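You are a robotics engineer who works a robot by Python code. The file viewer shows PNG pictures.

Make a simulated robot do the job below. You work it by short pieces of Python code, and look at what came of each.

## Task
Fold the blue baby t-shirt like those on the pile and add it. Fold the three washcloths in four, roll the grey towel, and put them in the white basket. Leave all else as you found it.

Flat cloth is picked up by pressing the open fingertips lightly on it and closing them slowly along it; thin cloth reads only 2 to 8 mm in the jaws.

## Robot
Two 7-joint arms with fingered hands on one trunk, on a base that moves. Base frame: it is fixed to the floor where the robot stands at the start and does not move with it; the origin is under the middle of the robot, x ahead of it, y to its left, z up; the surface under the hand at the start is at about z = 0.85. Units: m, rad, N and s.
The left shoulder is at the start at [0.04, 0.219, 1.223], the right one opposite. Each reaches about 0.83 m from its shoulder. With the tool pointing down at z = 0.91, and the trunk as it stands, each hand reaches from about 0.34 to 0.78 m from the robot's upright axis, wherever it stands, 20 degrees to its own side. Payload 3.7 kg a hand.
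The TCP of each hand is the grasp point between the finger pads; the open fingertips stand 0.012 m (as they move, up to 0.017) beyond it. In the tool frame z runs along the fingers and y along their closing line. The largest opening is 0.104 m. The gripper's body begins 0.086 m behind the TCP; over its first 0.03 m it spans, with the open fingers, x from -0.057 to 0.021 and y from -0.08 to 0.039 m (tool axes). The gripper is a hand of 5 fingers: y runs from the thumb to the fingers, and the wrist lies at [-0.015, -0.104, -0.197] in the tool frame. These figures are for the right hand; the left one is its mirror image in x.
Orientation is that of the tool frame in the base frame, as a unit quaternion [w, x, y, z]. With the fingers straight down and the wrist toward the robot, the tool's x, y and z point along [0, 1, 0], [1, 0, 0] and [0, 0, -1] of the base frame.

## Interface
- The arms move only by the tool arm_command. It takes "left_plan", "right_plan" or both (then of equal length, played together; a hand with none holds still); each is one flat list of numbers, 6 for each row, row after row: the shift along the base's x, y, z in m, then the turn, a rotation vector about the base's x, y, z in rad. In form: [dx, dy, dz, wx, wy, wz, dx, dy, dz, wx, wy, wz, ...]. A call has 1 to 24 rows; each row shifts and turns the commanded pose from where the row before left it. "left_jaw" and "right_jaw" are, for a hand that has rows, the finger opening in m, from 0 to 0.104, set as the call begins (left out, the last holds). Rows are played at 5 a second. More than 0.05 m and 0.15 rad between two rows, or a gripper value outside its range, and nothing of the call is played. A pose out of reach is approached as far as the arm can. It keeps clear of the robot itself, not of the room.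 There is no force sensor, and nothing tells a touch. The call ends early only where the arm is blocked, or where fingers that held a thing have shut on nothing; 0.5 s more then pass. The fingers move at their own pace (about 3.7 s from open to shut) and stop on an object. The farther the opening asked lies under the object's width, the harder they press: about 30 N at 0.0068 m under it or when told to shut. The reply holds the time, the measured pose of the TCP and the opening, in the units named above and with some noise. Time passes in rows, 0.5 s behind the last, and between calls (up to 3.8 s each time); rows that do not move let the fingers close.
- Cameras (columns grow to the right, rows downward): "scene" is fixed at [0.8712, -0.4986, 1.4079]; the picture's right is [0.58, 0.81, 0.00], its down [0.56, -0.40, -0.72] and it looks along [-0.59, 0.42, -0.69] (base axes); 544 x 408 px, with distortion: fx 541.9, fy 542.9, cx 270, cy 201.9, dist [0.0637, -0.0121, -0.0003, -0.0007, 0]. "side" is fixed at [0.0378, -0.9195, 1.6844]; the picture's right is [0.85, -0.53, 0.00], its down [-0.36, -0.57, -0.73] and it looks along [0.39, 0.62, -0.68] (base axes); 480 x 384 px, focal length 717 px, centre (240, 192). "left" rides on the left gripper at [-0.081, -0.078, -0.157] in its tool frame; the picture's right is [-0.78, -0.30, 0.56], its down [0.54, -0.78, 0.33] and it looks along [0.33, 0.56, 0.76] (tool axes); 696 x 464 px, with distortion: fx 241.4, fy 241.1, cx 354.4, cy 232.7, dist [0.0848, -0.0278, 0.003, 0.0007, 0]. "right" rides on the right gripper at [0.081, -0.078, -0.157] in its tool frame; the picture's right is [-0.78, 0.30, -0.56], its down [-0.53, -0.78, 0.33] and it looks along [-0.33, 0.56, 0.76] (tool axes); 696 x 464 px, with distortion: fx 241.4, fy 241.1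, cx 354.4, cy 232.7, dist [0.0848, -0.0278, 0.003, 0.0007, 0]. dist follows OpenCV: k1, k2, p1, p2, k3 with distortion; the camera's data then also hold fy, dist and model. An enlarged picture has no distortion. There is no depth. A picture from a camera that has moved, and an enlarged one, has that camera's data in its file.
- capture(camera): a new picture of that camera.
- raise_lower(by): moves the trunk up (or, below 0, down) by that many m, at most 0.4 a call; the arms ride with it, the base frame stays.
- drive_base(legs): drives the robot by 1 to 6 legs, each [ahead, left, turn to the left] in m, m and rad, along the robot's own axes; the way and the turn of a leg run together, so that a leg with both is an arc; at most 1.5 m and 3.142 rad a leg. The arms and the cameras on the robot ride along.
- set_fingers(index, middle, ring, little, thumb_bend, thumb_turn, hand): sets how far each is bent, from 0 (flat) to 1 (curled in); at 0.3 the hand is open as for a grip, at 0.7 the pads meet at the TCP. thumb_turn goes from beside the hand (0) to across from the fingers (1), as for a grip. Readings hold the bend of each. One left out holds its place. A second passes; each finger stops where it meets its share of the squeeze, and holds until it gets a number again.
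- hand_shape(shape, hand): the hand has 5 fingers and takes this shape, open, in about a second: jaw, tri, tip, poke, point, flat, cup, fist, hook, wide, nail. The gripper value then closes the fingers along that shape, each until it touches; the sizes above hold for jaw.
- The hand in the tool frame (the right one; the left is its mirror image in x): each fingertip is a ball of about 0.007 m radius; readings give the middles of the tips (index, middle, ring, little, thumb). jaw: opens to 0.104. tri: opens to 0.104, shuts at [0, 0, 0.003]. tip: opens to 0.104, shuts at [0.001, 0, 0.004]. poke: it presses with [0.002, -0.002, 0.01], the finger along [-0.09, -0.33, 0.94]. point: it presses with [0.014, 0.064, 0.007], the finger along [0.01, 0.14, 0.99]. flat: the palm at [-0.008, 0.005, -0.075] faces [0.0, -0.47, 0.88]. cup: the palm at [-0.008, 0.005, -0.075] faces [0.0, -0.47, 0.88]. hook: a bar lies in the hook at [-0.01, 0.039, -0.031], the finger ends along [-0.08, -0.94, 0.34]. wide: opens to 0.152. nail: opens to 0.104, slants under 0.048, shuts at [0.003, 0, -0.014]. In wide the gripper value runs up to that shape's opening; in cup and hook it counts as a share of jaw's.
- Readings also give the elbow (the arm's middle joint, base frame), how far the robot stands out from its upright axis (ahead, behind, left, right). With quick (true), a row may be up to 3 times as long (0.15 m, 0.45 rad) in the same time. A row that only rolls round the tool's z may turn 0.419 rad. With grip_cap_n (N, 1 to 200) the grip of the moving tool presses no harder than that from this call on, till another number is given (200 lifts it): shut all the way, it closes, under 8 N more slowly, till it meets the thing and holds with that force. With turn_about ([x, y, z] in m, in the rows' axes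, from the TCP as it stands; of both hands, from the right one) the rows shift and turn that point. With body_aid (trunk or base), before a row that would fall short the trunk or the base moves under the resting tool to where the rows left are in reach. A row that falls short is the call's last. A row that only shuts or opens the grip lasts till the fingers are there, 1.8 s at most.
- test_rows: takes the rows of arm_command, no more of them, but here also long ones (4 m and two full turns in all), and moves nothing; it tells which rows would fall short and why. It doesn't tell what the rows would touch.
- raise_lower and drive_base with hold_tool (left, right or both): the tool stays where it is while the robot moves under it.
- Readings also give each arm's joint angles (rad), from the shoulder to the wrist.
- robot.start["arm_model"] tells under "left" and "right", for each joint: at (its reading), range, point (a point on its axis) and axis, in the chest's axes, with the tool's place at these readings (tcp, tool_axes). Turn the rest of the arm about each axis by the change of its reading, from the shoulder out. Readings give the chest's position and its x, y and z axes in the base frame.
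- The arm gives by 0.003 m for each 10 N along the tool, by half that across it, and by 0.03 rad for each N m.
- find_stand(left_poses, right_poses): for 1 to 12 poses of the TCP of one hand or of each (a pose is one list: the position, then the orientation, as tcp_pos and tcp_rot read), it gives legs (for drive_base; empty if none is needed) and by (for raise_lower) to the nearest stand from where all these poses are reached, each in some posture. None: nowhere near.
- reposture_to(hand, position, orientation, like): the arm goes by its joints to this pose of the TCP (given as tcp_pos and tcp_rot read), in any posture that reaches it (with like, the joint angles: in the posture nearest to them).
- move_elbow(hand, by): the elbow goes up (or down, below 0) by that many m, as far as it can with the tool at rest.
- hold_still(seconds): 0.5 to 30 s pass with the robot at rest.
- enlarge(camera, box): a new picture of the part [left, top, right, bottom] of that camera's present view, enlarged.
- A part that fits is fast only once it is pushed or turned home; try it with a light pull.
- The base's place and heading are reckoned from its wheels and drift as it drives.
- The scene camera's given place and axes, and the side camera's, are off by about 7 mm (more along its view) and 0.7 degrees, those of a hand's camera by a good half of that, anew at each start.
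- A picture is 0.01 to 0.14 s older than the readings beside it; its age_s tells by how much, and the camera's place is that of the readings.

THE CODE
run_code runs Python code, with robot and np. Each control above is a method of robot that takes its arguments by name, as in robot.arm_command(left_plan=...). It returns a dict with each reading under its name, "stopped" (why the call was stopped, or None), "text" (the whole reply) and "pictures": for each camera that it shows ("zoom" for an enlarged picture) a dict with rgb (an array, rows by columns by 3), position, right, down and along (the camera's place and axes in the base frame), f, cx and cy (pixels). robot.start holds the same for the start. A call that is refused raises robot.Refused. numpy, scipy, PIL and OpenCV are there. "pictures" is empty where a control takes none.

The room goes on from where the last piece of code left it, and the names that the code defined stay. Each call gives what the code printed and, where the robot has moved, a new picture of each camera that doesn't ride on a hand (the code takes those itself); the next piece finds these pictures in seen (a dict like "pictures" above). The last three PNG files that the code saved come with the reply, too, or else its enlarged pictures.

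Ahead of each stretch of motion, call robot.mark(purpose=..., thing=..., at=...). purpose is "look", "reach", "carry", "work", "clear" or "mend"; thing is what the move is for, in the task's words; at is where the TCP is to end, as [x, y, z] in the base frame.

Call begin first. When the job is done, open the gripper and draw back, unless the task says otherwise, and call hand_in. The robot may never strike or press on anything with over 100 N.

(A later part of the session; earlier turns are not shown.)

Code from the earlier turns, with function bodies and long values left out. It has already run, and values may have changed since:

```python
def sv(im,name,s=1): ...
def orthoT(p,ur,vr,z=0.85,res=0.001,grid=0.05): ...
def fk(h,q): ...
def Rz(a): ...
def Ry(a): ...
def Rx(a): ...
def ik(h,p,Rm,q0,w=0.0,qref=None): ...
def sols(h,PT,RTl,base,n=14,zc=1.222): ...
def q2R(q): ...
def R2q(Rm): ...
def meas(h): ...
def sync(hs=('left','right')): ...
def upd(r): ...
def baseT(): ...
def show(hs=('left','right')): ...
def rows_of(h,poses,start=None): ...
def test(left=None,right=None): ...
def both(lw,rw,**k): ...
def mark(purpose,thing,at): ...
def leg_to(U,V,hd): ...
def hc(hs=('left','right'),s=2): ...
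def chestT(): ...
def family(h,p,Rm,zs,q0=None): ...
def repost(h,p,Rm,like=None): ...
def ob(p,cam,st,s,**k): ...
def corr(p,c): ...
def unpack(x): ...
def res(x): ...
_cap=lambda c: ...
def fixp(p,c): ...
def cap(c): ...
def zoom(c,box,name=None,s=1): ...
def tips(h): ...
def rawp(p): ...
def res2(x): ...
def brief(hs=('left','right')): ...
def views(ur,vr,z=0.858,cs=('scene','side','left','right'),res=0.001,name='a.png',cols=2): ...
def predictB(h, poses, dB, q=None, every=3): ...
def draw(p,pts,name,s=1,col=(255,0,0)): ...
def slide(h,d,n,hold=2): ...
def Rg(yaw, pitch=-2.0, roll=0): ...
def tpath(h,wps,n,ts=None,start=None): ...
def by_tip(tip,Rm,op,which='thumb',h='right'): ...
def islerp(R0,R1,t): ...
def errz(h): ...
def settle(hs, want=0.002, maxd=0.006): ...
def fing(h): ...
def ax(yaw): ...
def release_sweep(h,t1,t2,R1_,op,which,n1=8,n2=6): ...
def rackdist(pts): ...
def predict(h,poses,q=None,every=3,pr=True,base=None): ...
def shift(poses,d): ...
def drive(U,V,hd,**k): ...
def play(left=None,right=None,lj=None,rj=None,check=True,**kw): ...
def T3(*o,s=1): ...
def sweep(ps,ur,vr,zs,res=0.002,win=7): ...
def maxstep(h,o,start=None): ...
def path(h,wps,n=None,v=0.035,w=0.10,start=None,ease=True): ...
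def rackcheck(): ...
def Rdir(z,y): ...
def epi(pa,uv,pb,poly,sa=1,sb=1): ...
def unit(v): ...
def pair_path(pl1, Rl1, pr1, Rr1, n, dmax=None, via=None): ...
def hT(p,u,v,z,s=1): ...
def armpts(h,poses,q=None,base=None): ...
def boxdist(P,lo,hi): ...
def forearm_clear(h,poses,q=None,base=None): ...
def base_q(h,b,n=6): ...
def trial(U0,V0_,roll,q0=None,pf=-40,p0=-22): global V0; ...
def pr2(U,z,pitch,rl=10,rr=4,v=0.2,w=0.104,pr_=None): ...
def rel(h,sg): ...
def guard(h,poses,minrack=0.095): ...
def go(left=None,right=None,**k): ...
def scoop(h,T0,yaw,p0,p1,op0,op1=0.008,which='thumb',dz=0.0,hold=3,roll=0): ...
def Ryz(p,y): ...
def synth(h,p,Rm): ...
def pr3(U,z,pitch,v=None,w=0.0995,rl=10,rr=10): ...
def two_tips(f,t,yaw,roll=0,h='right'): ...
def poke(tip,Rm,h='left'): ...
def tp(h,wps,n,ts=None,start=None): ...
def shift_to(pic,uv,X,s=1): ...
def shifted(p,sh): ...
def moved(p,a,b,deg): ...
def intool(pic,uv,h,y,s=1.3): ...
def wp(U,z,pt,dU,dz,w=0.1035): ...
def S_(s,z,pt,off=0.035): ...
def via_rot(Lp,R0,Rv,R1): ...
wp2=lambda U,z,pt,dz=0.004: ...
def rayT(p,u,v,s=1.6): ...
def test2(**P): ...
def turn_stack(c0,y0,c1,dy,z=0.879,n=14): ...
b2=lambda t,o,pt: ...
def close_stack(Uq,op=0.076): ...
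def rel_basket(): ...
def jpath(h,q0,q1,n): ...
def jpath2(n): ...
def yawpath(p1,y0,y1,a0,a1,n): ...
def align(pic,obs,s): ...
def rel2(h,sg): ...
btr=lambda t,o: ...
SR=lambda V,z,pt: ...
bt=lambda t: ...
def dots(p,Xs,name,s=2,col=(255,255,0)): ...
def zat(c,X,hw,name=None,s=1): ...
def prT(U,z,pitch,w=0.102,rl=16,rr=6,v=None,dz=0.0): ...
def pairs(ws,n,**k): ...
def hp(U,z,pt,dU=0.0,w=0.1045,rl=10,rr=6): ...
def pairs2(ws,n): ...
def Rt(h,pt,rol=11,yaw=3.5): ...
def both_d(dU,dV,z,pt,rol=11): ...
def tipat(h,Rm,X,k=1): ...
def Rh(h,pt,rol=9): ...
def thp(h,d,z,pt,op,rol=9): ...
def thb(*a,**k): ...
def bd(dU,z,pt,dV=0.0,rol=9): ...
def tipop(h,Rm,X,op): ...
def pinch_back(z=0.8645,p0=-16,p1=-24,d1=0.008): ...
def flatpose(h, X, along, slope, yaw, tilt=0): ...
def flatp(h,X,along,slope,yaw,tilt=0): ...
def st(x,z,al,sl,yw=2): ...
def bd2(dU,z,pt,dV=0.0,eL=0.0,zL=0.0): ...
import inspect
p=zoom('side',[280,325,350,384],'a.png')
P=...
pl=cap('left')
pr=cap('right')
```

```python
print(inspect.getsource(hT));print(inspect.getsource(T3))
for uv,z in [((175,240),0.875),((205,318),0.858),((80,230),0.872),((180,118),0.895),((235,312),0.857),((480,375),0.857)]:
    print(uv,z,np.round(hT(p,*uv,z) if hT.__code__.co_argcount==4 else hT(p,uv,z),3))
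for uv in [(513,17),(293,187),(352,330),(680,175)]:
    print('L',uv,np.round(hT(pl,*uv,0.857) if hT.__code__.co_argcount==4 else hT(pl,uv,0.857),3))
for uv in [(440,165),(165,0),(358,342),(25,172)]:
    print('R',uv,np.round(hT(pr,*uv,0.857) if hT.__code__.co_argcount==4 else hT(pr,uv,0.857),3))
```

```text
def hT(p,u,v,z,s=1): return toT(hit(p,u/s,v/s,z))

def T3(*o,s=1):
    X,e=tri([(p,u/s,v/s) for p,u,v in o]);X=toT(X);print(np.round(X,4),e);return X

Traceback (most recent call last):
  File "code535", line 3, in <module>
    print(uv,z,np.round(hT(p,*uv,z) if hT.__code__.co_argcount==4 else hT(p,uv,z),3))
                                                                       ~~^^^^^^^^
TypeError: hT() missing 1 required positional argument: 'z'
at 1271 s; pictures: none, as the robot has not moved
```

```python
for uv,z in [((175,240),0.875),((205,318),0.858),((80,230),0.872),((180,118),0.895),((235,312),0.857),((480,375),0.857)]:
    print(uv,z,np.round(hT(p,*uv,z),3))
for uv in [(513,17),(293,187),(352,330),(680,175)]:
    print('L',uv,np.round(hT(pl,*uv,0.857),3))
for uv in [(440,165),(165,0),(358,342),(25,172)]:
    print('R',uv,np.round(hT(pr,*uv,0.857),3))
```

```text
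(175, 240) 0.875 [0.634 0.006 0.875]
(205, 318) 0.858 [0.643 0.002 0.858]
(80, 230) 0.872 [0.615 0.004 0.872]
(180, 118) 0.895 [0.63  0.021 0.895]
(235, 312) 0.857 [0.648 0.006 0.857]
(480, 375) 0.857 [0.699 0.009 0.857]
L (513, 17) [0.794 0.025 0.857]
L (293, 187) [0.763 0.251 0.857]
L (352, 330) [0.6   0.267 0.857]
L (680, 175) [ 0.623 -0.041  0.857]
R (440, 165) [0.795 0.029 0.857]
R (165, 0) [0.762 0.278 0.857]
R (358, 342) [ 0.6   -0.009  0.857]
R (25, 172) [0.594 0.302 0.857]
at 1271 s; pictures: none, as the robot has not moved
```

```python
P=pairs2([bd2(0.062,0.900,39,.003,-0.003),bd2(0.074,0.891,36,.003,-0.007)],6)
print(test2(**P))
mark('work','grey towel',P['right'][-1][0])
go(**P)
brief()
p=zoom('side',[290,325,360,384],'a.png')
pl=cap('left');sv(pl['rgb'],'b.png');pr=cap('right');sv(pr['rgb'],'c.png')
```

```text
every row is in reach
left rack 0.204 pile 0.372 board 0.255 end elb [0.44 0.38 1.15] q [ 1.25  0.85 -1.42  1.31  1.49 -1.34  0.59]
right rack 0.608 pile 0.191 board 0.255 end elb [ 0.53 -0.21  1.13] q [ 1.25 -0.19 -1.32  0.71  1.2  -1.41  0.89]
left cmd [0.6863, 0.2216, 0.891] err [-0.5 -4.3  0.6] rot [-0.4  0.3 -0.3] open 0.0 tipz [0.8857, 0.8861, 0.8872, 0.8937, 0.8949] [0.68, 0.71, 0.72, 0.72, 0.68, 1.0]
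right cmd [0.6973, 0.0491, 0.891] err [-1.6  1.5  0.6] rot [ 0.3  0.1 -0. ] open 0.0 tipz [0.8889, 0.8853, 0.8867, 0.8943, 0.893] [0.7, 0.71, 0.72, 0.72, 0.7, 1.0]
at 1272 s; pictures: scene, side, a.png, b.png, c.png
```

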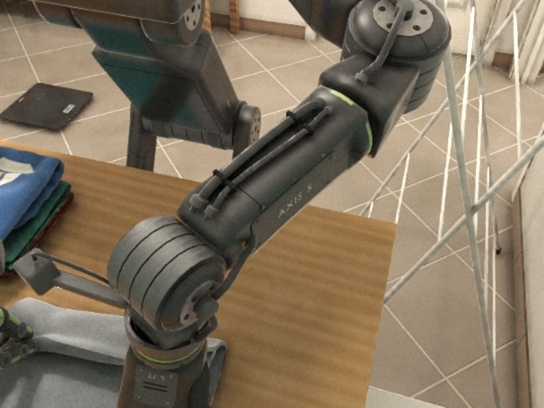

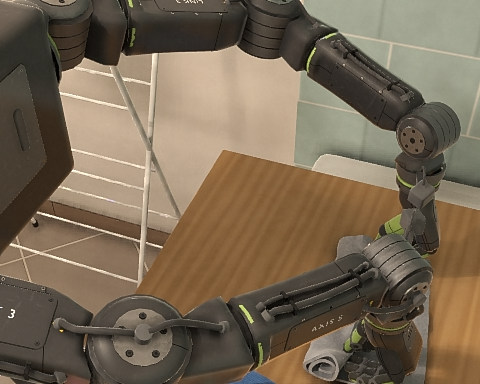

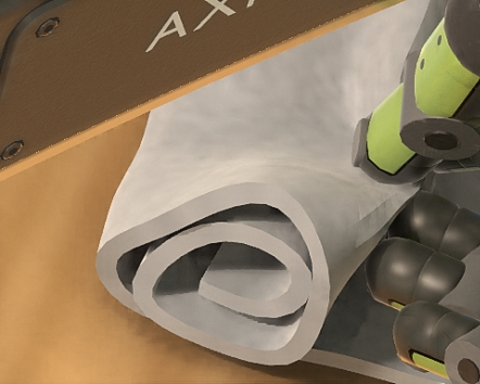

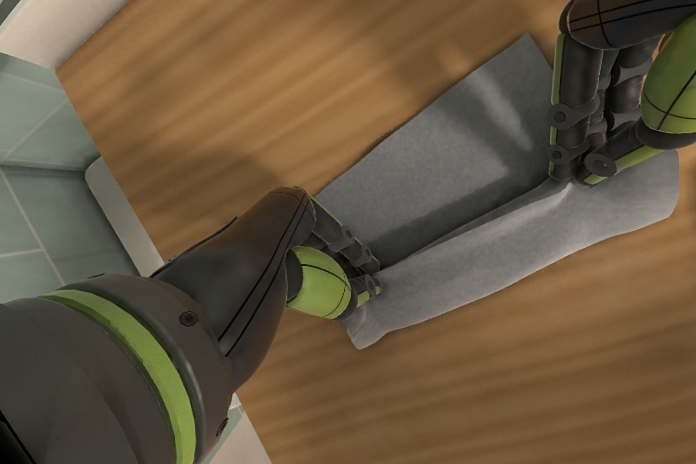

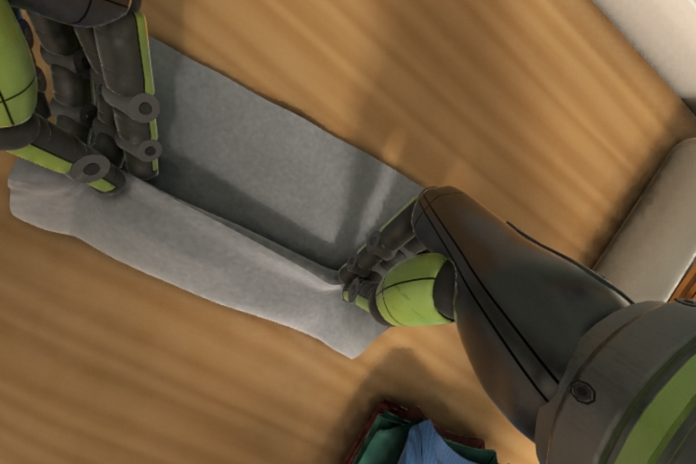

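```python
a0,b0=bd2(0.074,0.891,36,.003,-0.007)
a1,b1=bd2(0.076,0.892,35,.003,-0.007)
a2,b2=bd2(0.084,0.900,32,.003,-0.005)
mark('clear','grey towel',a2[0])
go(left=tp('left',[a1],3)+[a1]*2+tp('left',[a1,a2],3)[-1:],lj=0.018)
brief(('left',))
p=zoom('side',[290,325,360,384],'a.png')
pl=cap('left');sv(pl['rgb'],'b.png');pr=cap('right');sv(pr['rgb'],'c.png')
```

```text
left rack 0.204 pile 0.372 board 0.256 end elb [0.44 0.38 1.16] q [ 1.26  0.86 -1.41  1.34  1.45 -1.3   0.61]
left cmd [0.6982, 0.2224, 0.9] err [-0.8 -1.  -0.1] rot [-0.  -0.  -0.1] open 0.0165 tipz [0.8892, 0.8869, 0.8874, 0.8942, 0.9061] [0.62, 0.63, 0.63, 0.63, 0.64, 1.0]
at 1274 s; pictures: scene, side, a.png, b.png, c.png
```

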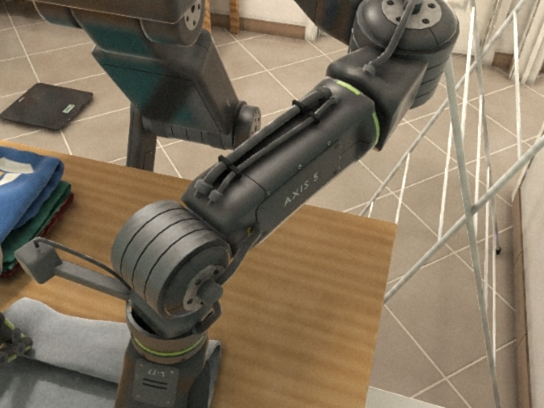

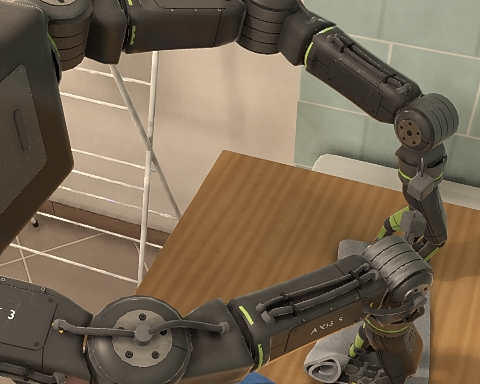

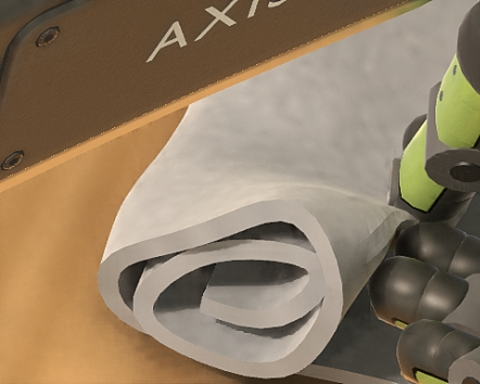

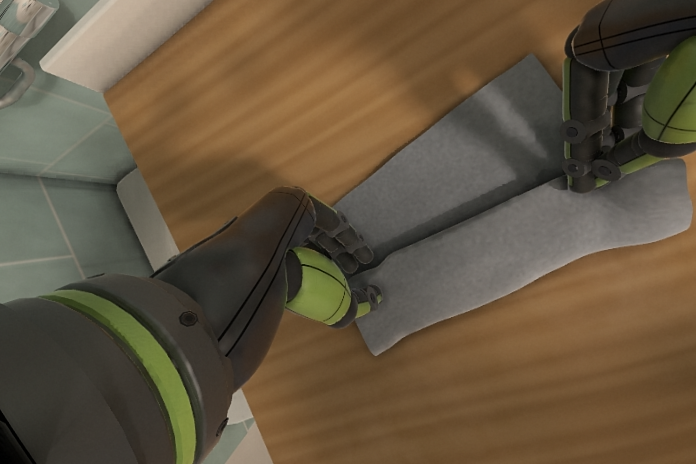

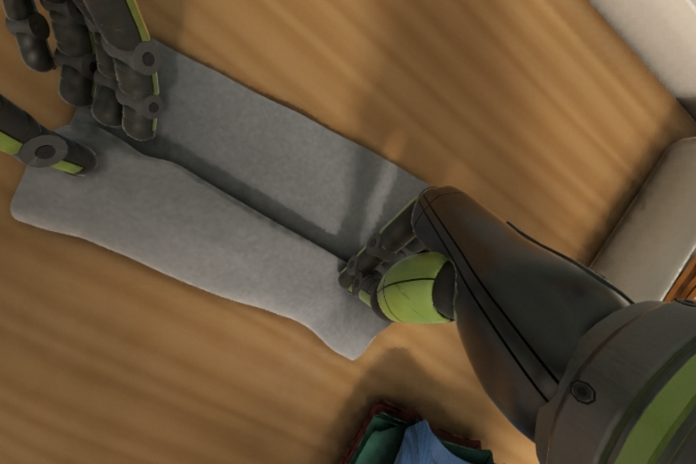

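```python
mark('clear','grey towel',b2[0])
go(right=tp('right',[b1],3)+[b1]*2+tp('right',[b1,b2],3)[-1:],rj=0.018)
brief(('right',))
p=zoom('side',[290,325,360,384],'a.png')
pl=cap('left');sv(pl['rgb'],'b.png');pr=cap('right');sv(pr['rgb'],'c.png')
```

```text
right rack 0.608 pile 0.196 board 0.256 end elb [ 0.53 -0.22  1.15] q [ 1.31 -0.15 -1.45  0.77  1.29 -1.33  0.95]
right cmd [0.7073, 0.0498, 0.9] err [-0.3 -2.  -0.5] rot [ 0.  -0.3  0.2] open 0.0204 tipz [0.8868, 0.8866, 0.8868, 0.8957, 0.9055] [0.6, 0.64, 0.64, 0.65, 0.63, 1.0]
at 1277 s; pictures: scene, side, a.png, b.png, c.png
```

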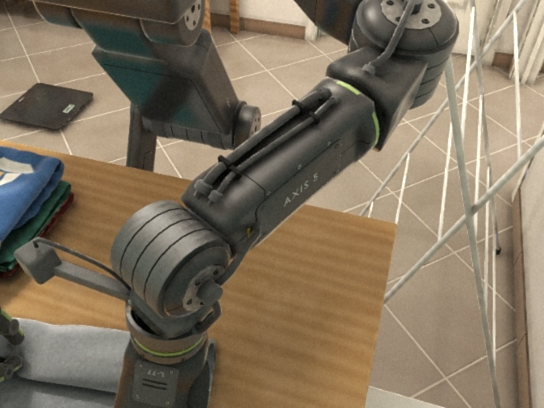

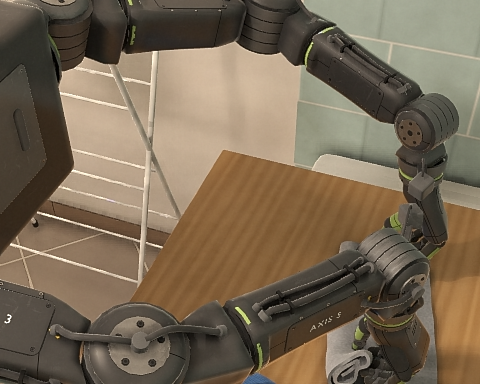

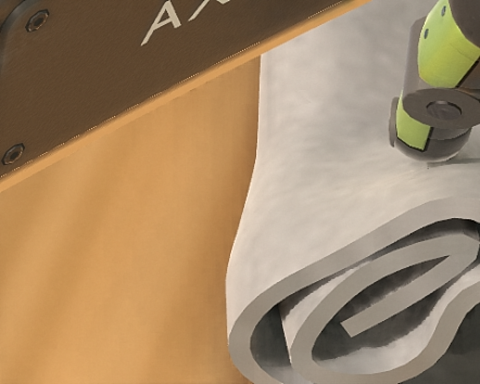

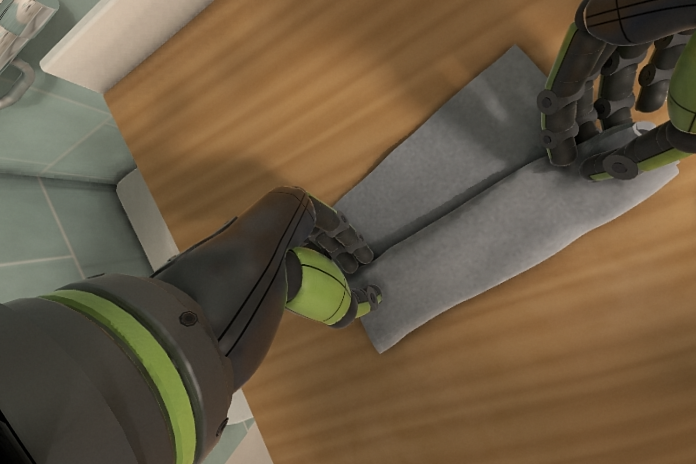

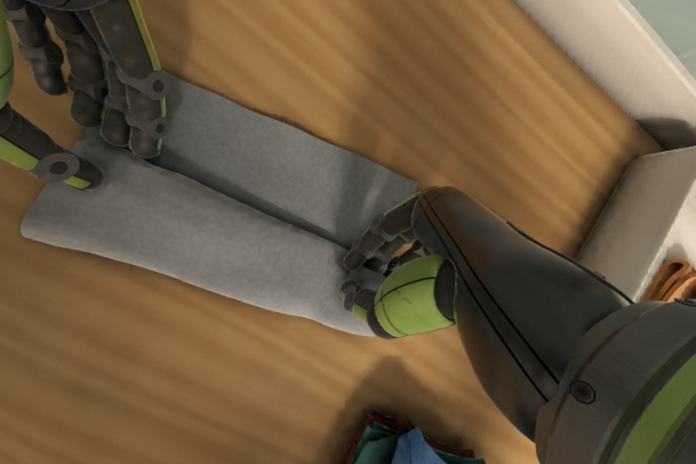

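```python
p=zoom('side',[315,325,395,384],'a.png')
p2=zoom('left',[500,20,696,220],'b.png')
p3=zoom('scene',[0,280,200,408],'c.png')
for uv in [(515,45),(336,207),(381,352),(678,170),(545,157),(375,262)]:
    print('L',uv,np.round(hT(pl,*uv,0.86),3))
```

```text
L (515, 45) [0.815 0.034 0.86 ]
L (336, 207) [0.765 0.227 0.86 ]
L (381, 352) [0.616 0.249 0.86 ]
L (678, 170) [ 0.673 -0.02   0.86 ]
L (545, 157) [0.722 0.05  0.86 ]
L (375, 262) [0.699 0.215 0.86 ]
at 1277 s; pictures: a.png, b.png, c.png
```

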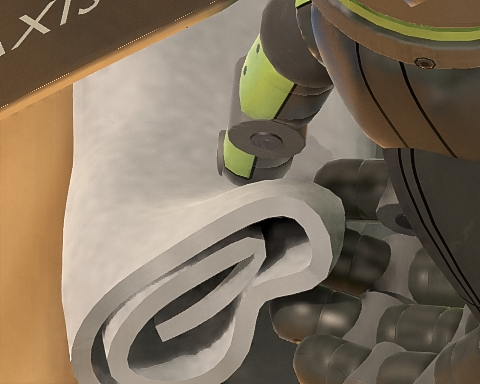

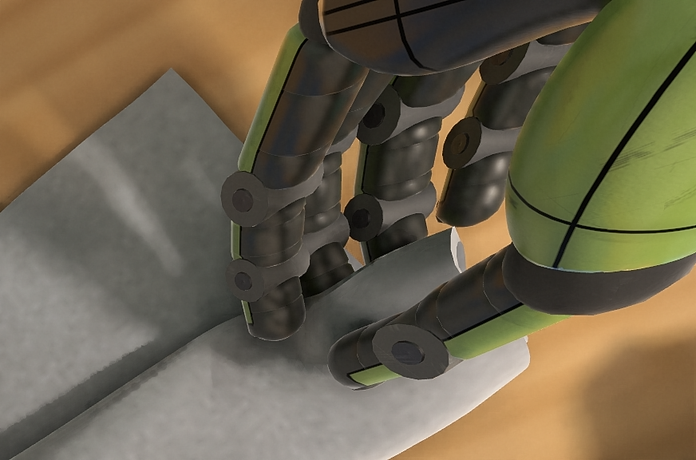

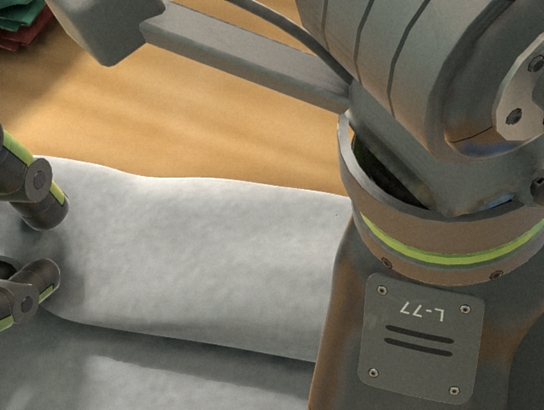

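```python
P=pairs2([bd2(0.100,0.899,23,.003,-0.008),bd2(0.106,0.905,15,.003,-0.012),bd2(0.10,0.935,8,.003,-0.012)],8)
print(test2(**P))
mark('clear','grey towel',P['right'][-1][0])
go(**P)
brief()
p=zoom('side',[315,325,395,384],'a.png')
pl=cap('left');sv(pl['rgb'],'b.png');pr=cap('right');sv(pr['rgb'],'c.png')
```

```text
every row is in reach
left rack 0.184 pile 0.366 board 0.264 end elb [0.38 0.42 1.17] q [ 1.21  1.09 -1.37  1.75  1.11 -1.02  0.87]
right rack 0.608 pile 0.198 board 0.264 end elb [ 0.55 -0.27  1.16] q [ 1.36  0.03 -1.56  1.29  0.92 -1.23  1.36]
left cmd [0.7072, 0.223, 0.935] err [-0.6 -0.9  0.4] rot [ 0.1 -0.2  0.1] open 0.0165 tipz [0.93, 0.9278, 0.9289, 0.9378, 0.9345] [0.62, 0.63, 0.63, 0.63, 0.64, 1.0]
right cmd [0.7232, 0.0509, 0.935] err [ 0.1 -2.4 -0.3] rot [ 0.1 -0.1 -0. ] open 0.0147 tipz [0.9297, 0.9279, 0.9289, 0.9382, 0.9334] [0.65, 0.64, 0.68, 0.68, 0.66, 1.0]
at 1279 s; pictures: scene, side, a.png, b.png, c.png
```

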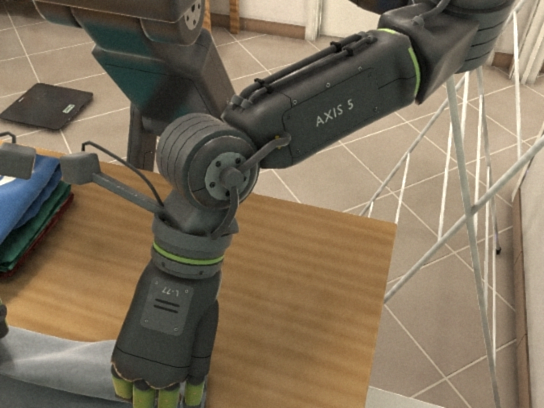

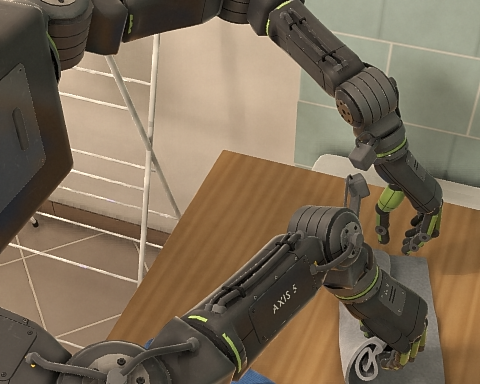

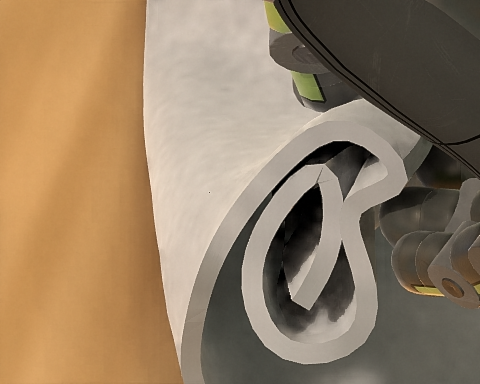

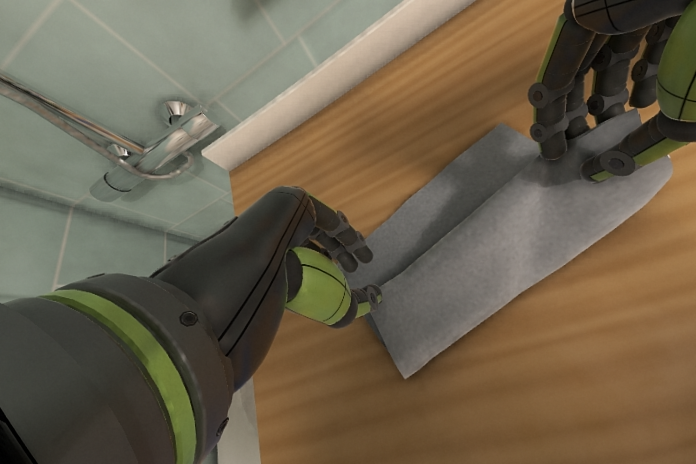

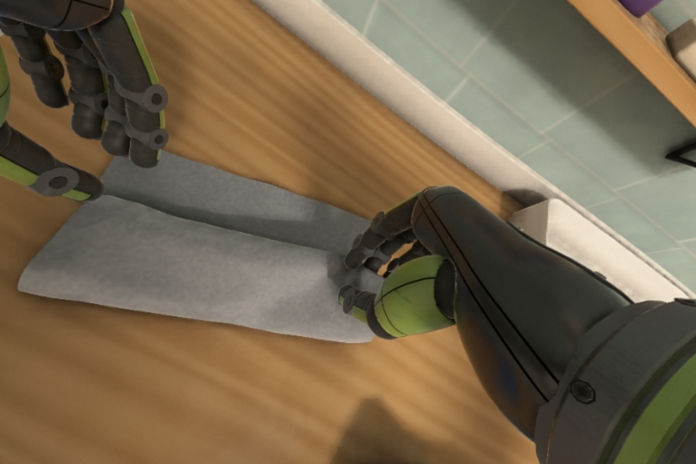

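```python
p2=zoom('left',[510,70,690,200],'a.png')
p3=zoom('right',[310,200,450,330],'b.png')
p=zoom('side',[345,315,435,384],'c.png')
print(tips('right').round(4))
```

```text
[[0.737 0.056 0.93 ]
 [0.739 0.039 0.928]
 [0.734 0.022 0.929]
 [0.738 0.005 0.938]
 [0.71  0.048 0.933]]
at 1279 s; pictures: a.png, b.png, c.png
```

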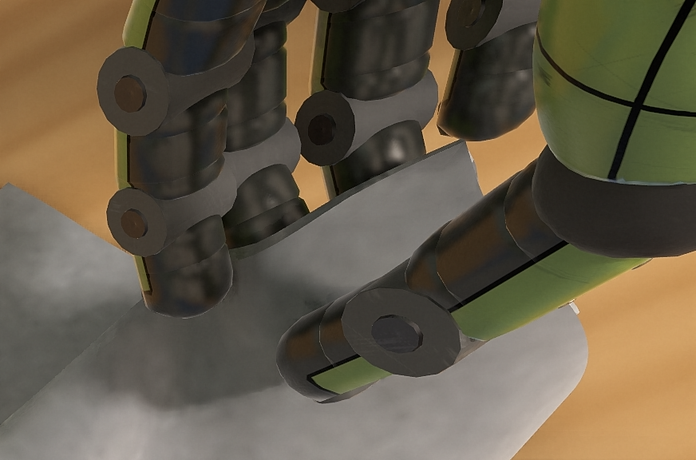

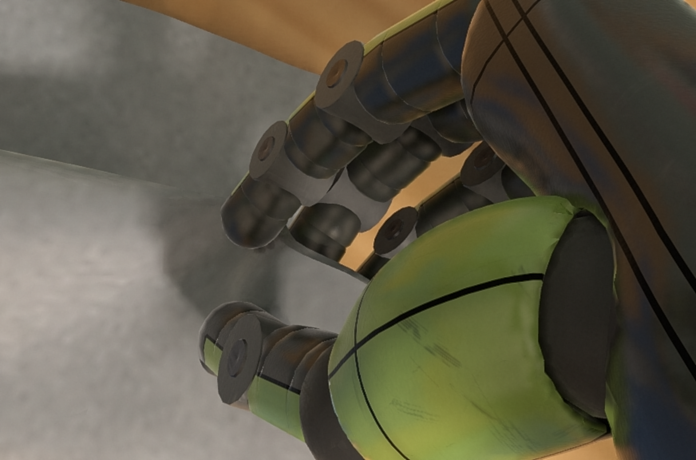

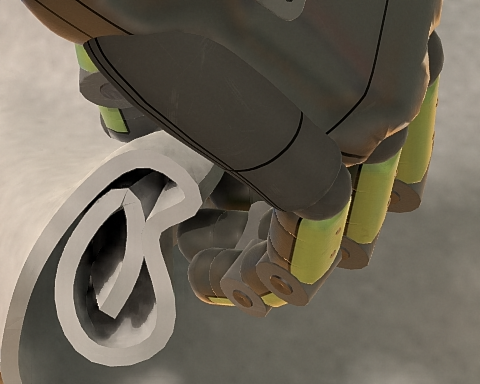

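```python
for uv in [(502,123),(406,378),(670,158),(366,238),(385,283)]:
    print('L',uv,np.round(hT(pl,*uv,0.86),3))
for uv in [(18,290),(372,341),(160,152),(370,220),(105,195),(113,160)]:
    print('R',uv,np.round(hT(pr,*uv,0.86),3))
o=orthoT(pl,(0.58,0.88),(-0.06,0.32),0.86,0.0006);sv(o,'a.png')
o=orthoT(pr,(0.58,0.88),(-0.06,0.32),0.86,0.0006);sv(o,'b.png')
p=zoom('side',[320,310,430,384],'c.png')
```

```text
L (502, 123) [0.824 0.038 0.86 ]
L (406, 378) [0.622 0.237 0.86 ]
L (670, 158) [ 0.718 -0.036  0.86 ]
L (366, 238) [0.768 0.226 0.86 ]
L (385, 283) [0.71  0.224 0.86 ]
R (18, 290) [0.618 0.245 0.86 ]
R (372, 341) [ 0.699 -0.019  0.86 ]
R (160, 152) [0.757 0.255 0.86 ]
R (370, 220) [0.823 0.042 0.86 ]
R (105, 195) [0.7   0.256 0.86 ]
R (113, 160) [0.728 0.274 0.86 ]
at 1279 s; pictures: a.png, b.png, c.png
```

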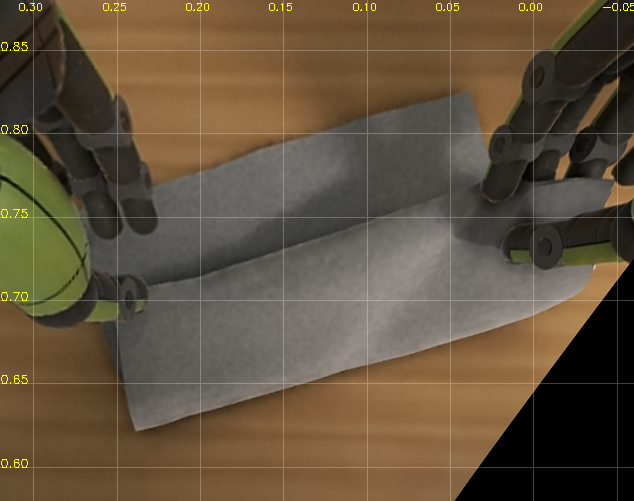

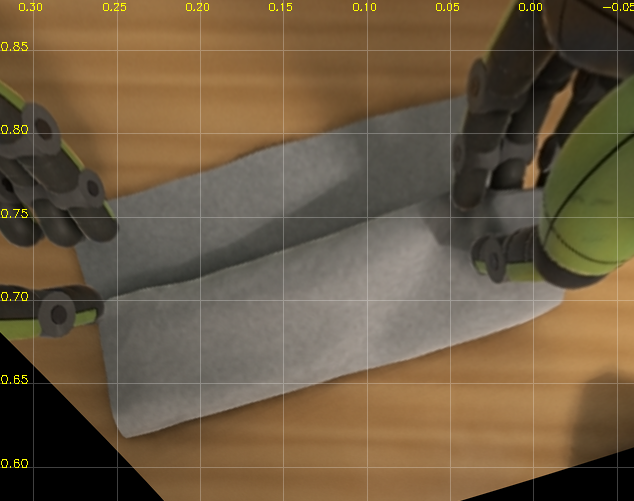

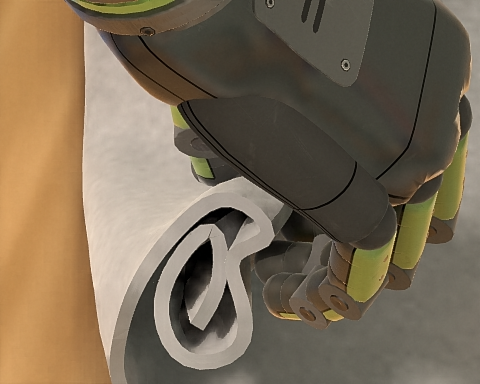

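```python
b=(np.array([0.730,0.053,0.897]),Rh('right',8))
mark('mend','grey towel',b[0])
go(right=tp('right',[b],5))
r=upd(robot.set_fingers(middle=0.42,ring=0.42,little=0.42,hand='right'))
brief(('right',))
p=zoom('side',[330,315,430,384],'a.png')
p2=zoom('left',[480,80,696,240],'b.png')
```

```text
right rack 0.608 pile 0.181 board 0.249 end elb [ 0.54 -0.26  1.14] q [ 1.31 -0.   -1.61  1.19  0.89 -1.14  1.35]
right cmd [0.73, 0.053, 0.897] err [-0.8 -2.  -0.5] rot [ 0.1  0.  -0. ] open 0.0132 tipz [0.8915, 0.8848, 0.8855, 0.8958, 0.8957] [0.64, 0.42, 0.42, 0.45, 0.66, 1.0]
at 1282 s; pictures: scene, side, a.png, b.png
```

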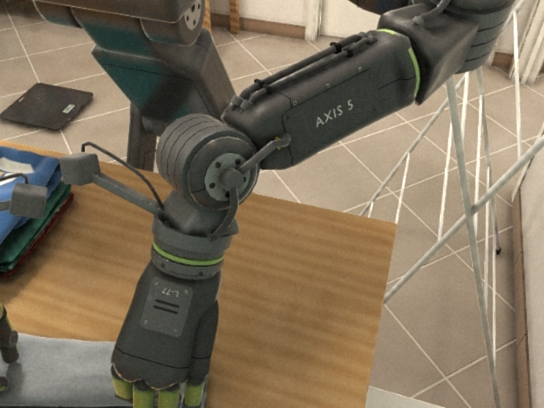

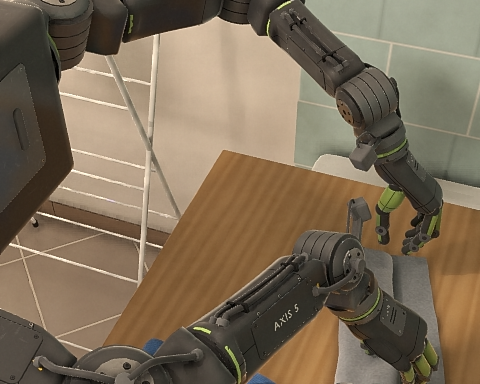

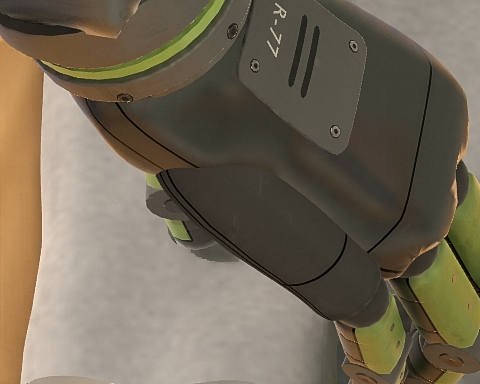

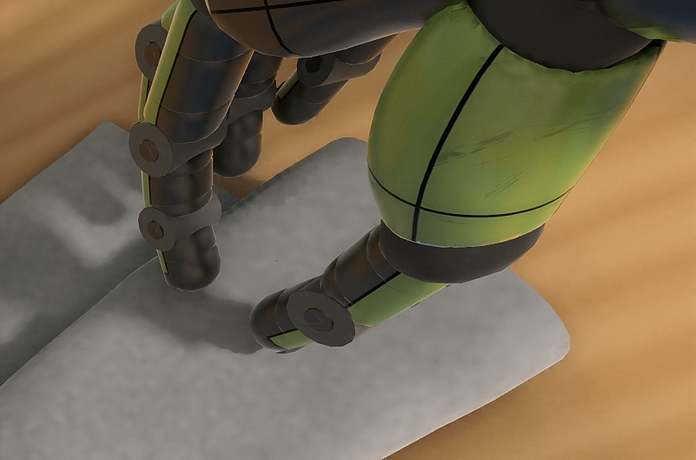

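```python
pl=cap('left');pr=cap('right')
o=orthoT(pl,(0.58,0.88),(-0.06,0.32),0.868,0.0005);sv(o,'a.png')
o=orthoT(pr,(0.58,0.88),(-0.06,0.32),0.868,0.0005);sv(o,'b.png')
p=zoom('side',[320,230,460,384],'c.png',2)
```

```text
at 1282 s; pictures: a.png, b.png, c.png
```

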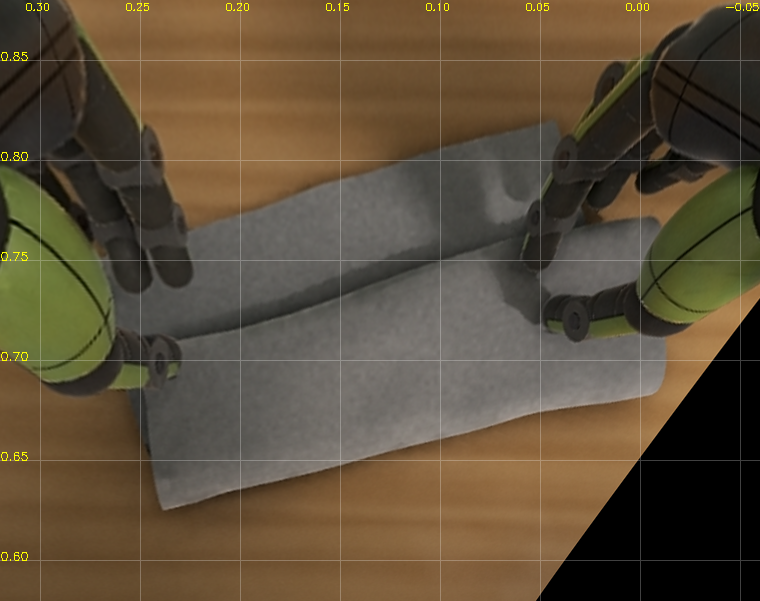

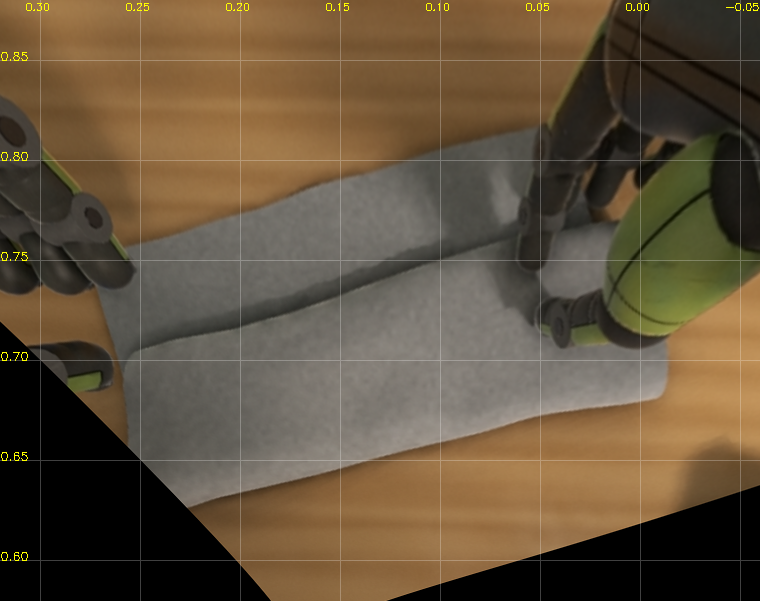

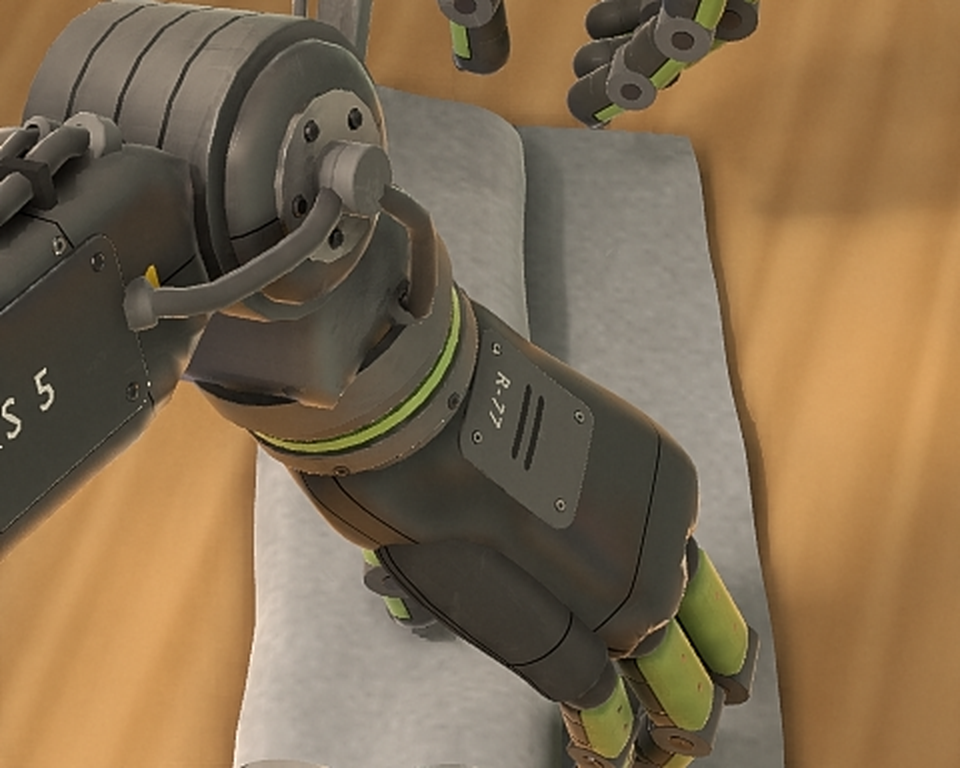

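```python
YW=14;fw=np.array([np.cos(np.radians(YW)),np.sin(np.radians(YW)),0])
FL=np.array([0.711,0.224,0]);FR=np.array([0.762,0.038,0])
def sn(d,z,pt=5,op=0.095,dl=0): 
    return tipop('left',Rh('left',pt,12),FL+(d+dl)*fw+[0,0,z],op),tipop('right',Rh('right',pt,12),FR+d*fw+[0,0,z],op)
A=pairs2([sn(0.018,0.905)],11)
B=[sn(0.017,z) for z in (0.897,0.888,0.880,0.873)]
P=dict(left=A['left']+[b[0] for b in B],right=A['right']+[b[1] for b in B])
print(test2(**P))
def camd(P):
    return min(np.linalg.norm((l[0]+l[1]@[-0.081,-0.078,-0.157])-(r[0]+r[1]@[0.081,-0.078,-0.157])) for l,r in zip(P['left'],P['right']))
print('cam dist',camd(P))
guard('left',P['left']);guard('right',P['right'])
```

```text
every row is in reach
cam dist 0.07145733111077196
left rack 0.178 pile 0.323 board 0.229 end elb [0.37 0.43 1.15] q [ 1.07  1.12 -1.43  1.9   0.78 -0.95  1.32]
right rack 0.608 pile 0.157 board 0.229 end elb [ 0.54 -0.3   1.13] q [ 1.27  0.12 -1.61  1.31  0.86 -0.99  1.22]
at 1282 s; pictures: scene, side
```

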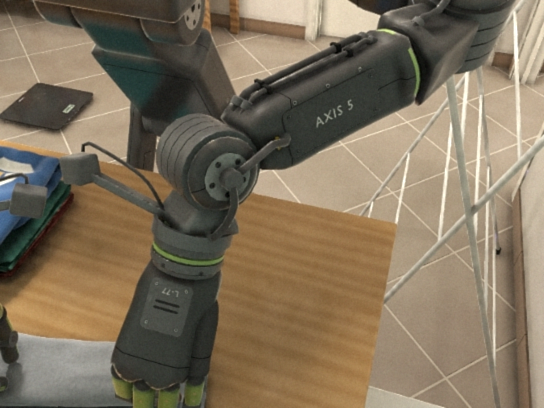

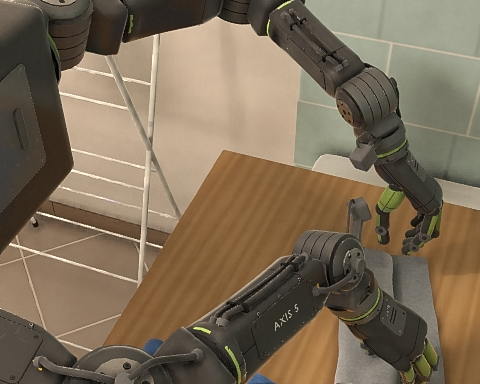

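```python
mark('reach','grey towel',P['right'][-1][0])
go(**P,lj=0.095,rj=0.095)
brief()
pl=cap('left');pr=cap('right');sv(pl['rgb'],'a.png');sv(pr['rgb'],'b.png')
p=zoom('side',[310,300,450,384],'c.png')
```

```text
left rack 0.178 pile 0.323 board 0.229 end elb [0.37 0.43 1.15] q [ 1.07  1.12 -1.43  1.9   0.78 -0.95  1.32]
right rack 0.608 pile 0.157 board 0.229 end elb [ 0.54 -0.3   1.13] q [ 1.27  0.12 -1.61  1.31  0.86 -0.99  1.22]
left cmd [0.6777, 0.2055, 0.8839] err [-0.7 -1.1 -0.6] rot [ 0.1  0.  -0.1] open 0.0936 tipz [0.877, 0.8733, 0.8717, 0.8879, 0.8857] [0.34, 0.34, 0.34, 0.33, 0.35, 0.98]
right cmd [0.7239, 0.0387, 0.8839] err [-0.6 -2.3 -0.8] rot [-0.   0.1 -0.1] open 0.0951 tipz [0.8752, 0.8721, 0.8729, 0.8859, 0.8857] [0.35, 0.34, 0.33, 0.34, 0.34, 0.98]
at 1285 s; pictures: scene, side, a.png, b.png, c.png
```

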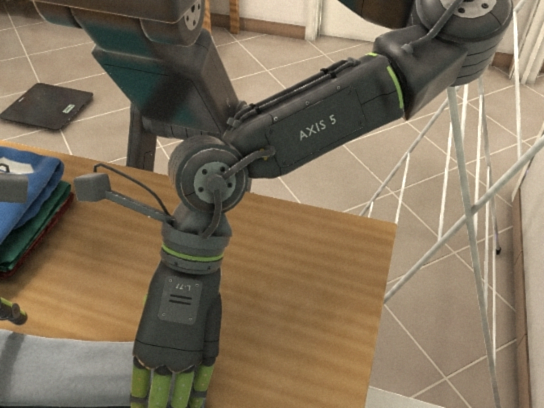

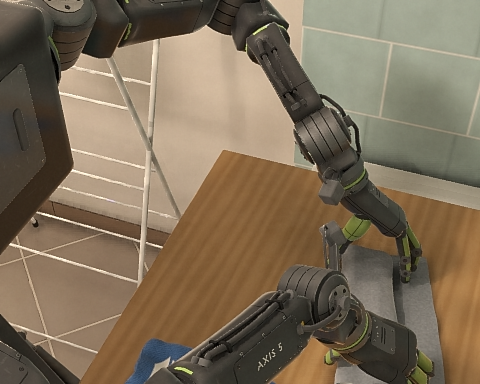

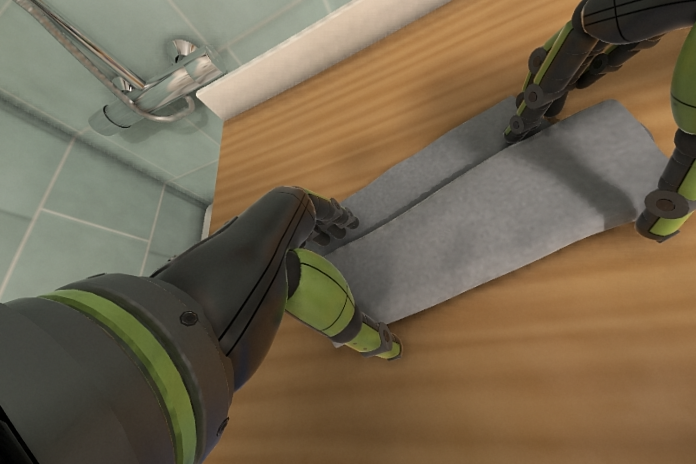

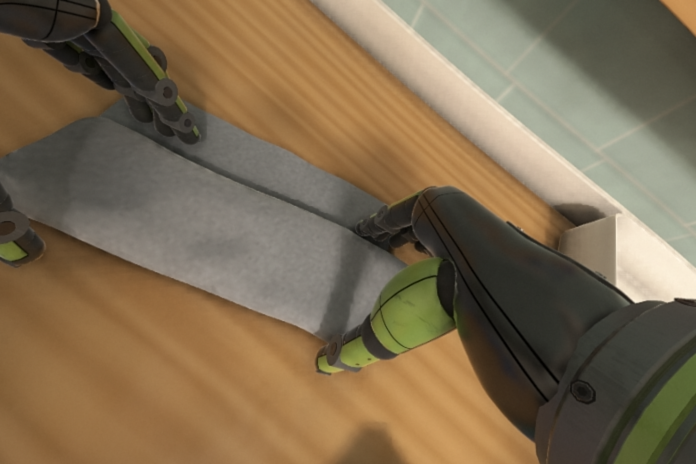

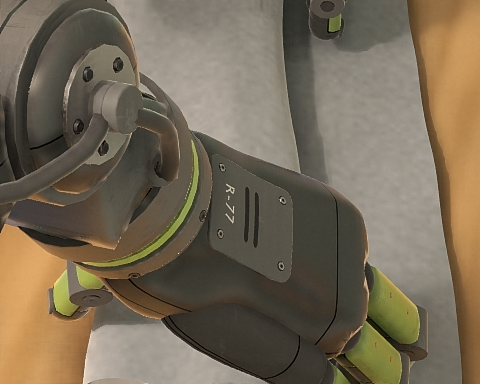

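```python
P=pairs2([sn(-0.024,0.872)],8)
mark('work','grey towel',P['right'][-1][0])
go(**P)
pl=cap('left');pr=cap('right');sv(pl['rgb'],'a.png');sv(pr['rgb'],'b.png')
p=zoom('side',[310,300,450,384],'c.png')
```

```text
left rack 0.170 pile 0.313 board 0.228 end elb [0.35 0.44 1.15] q [ 1.01  1.18 -1.42  2.06  0.69 -0.99  1.42]
right rack 0.608 pile 0.153 board 0.228 end elb [ 0.53 -0.33  1.13] q [ 1.25  0.19 -1.63  1.51  0.78 -1.06  1.36]
at 1287 s; pictures: scene, side, a.png, b.png, c.png
```

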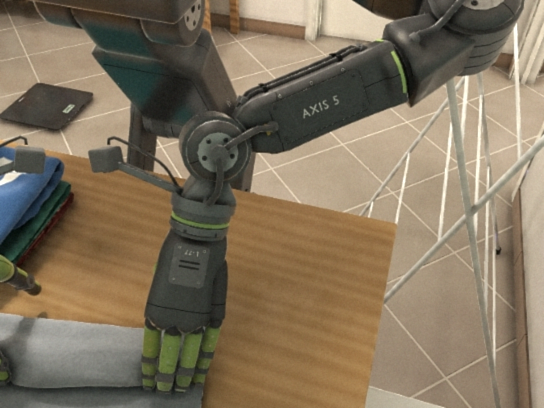

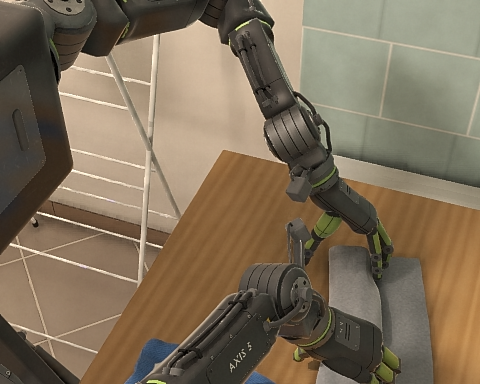

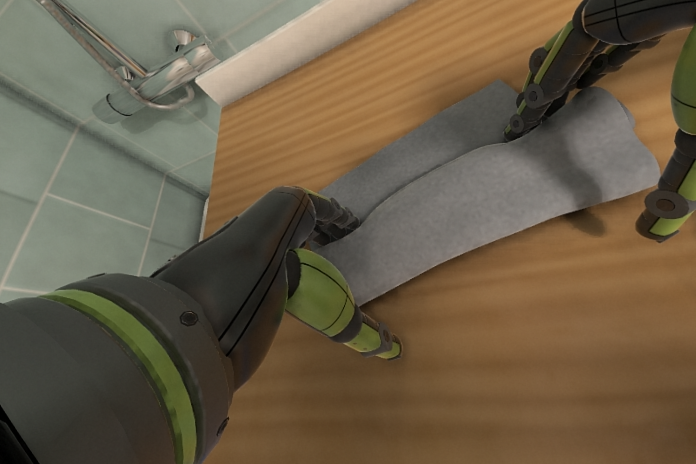

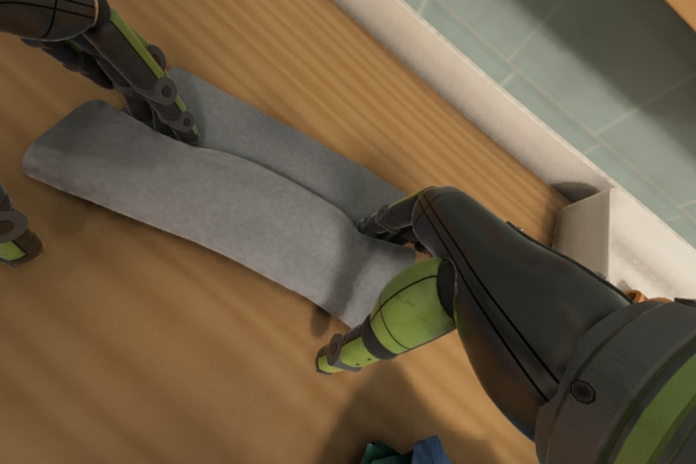

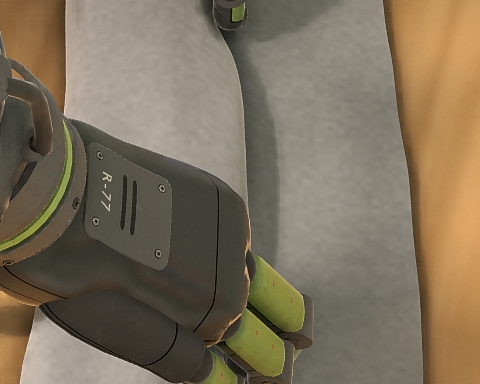

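```python
o=orthoT(pl,(0.56,0.86),(-0.06,0.32),0.868,0.0005);sv(o,'a.png')
o=orthoT(pr,(0.56,0.86),(-0.06,0.32),0.868,0.0005);sv(o,'b.png')
p=zoom('left',[540,60,690,220],'c.png')
```

```text
at 1287 s; pictures: a.png, b.png, c.png
```

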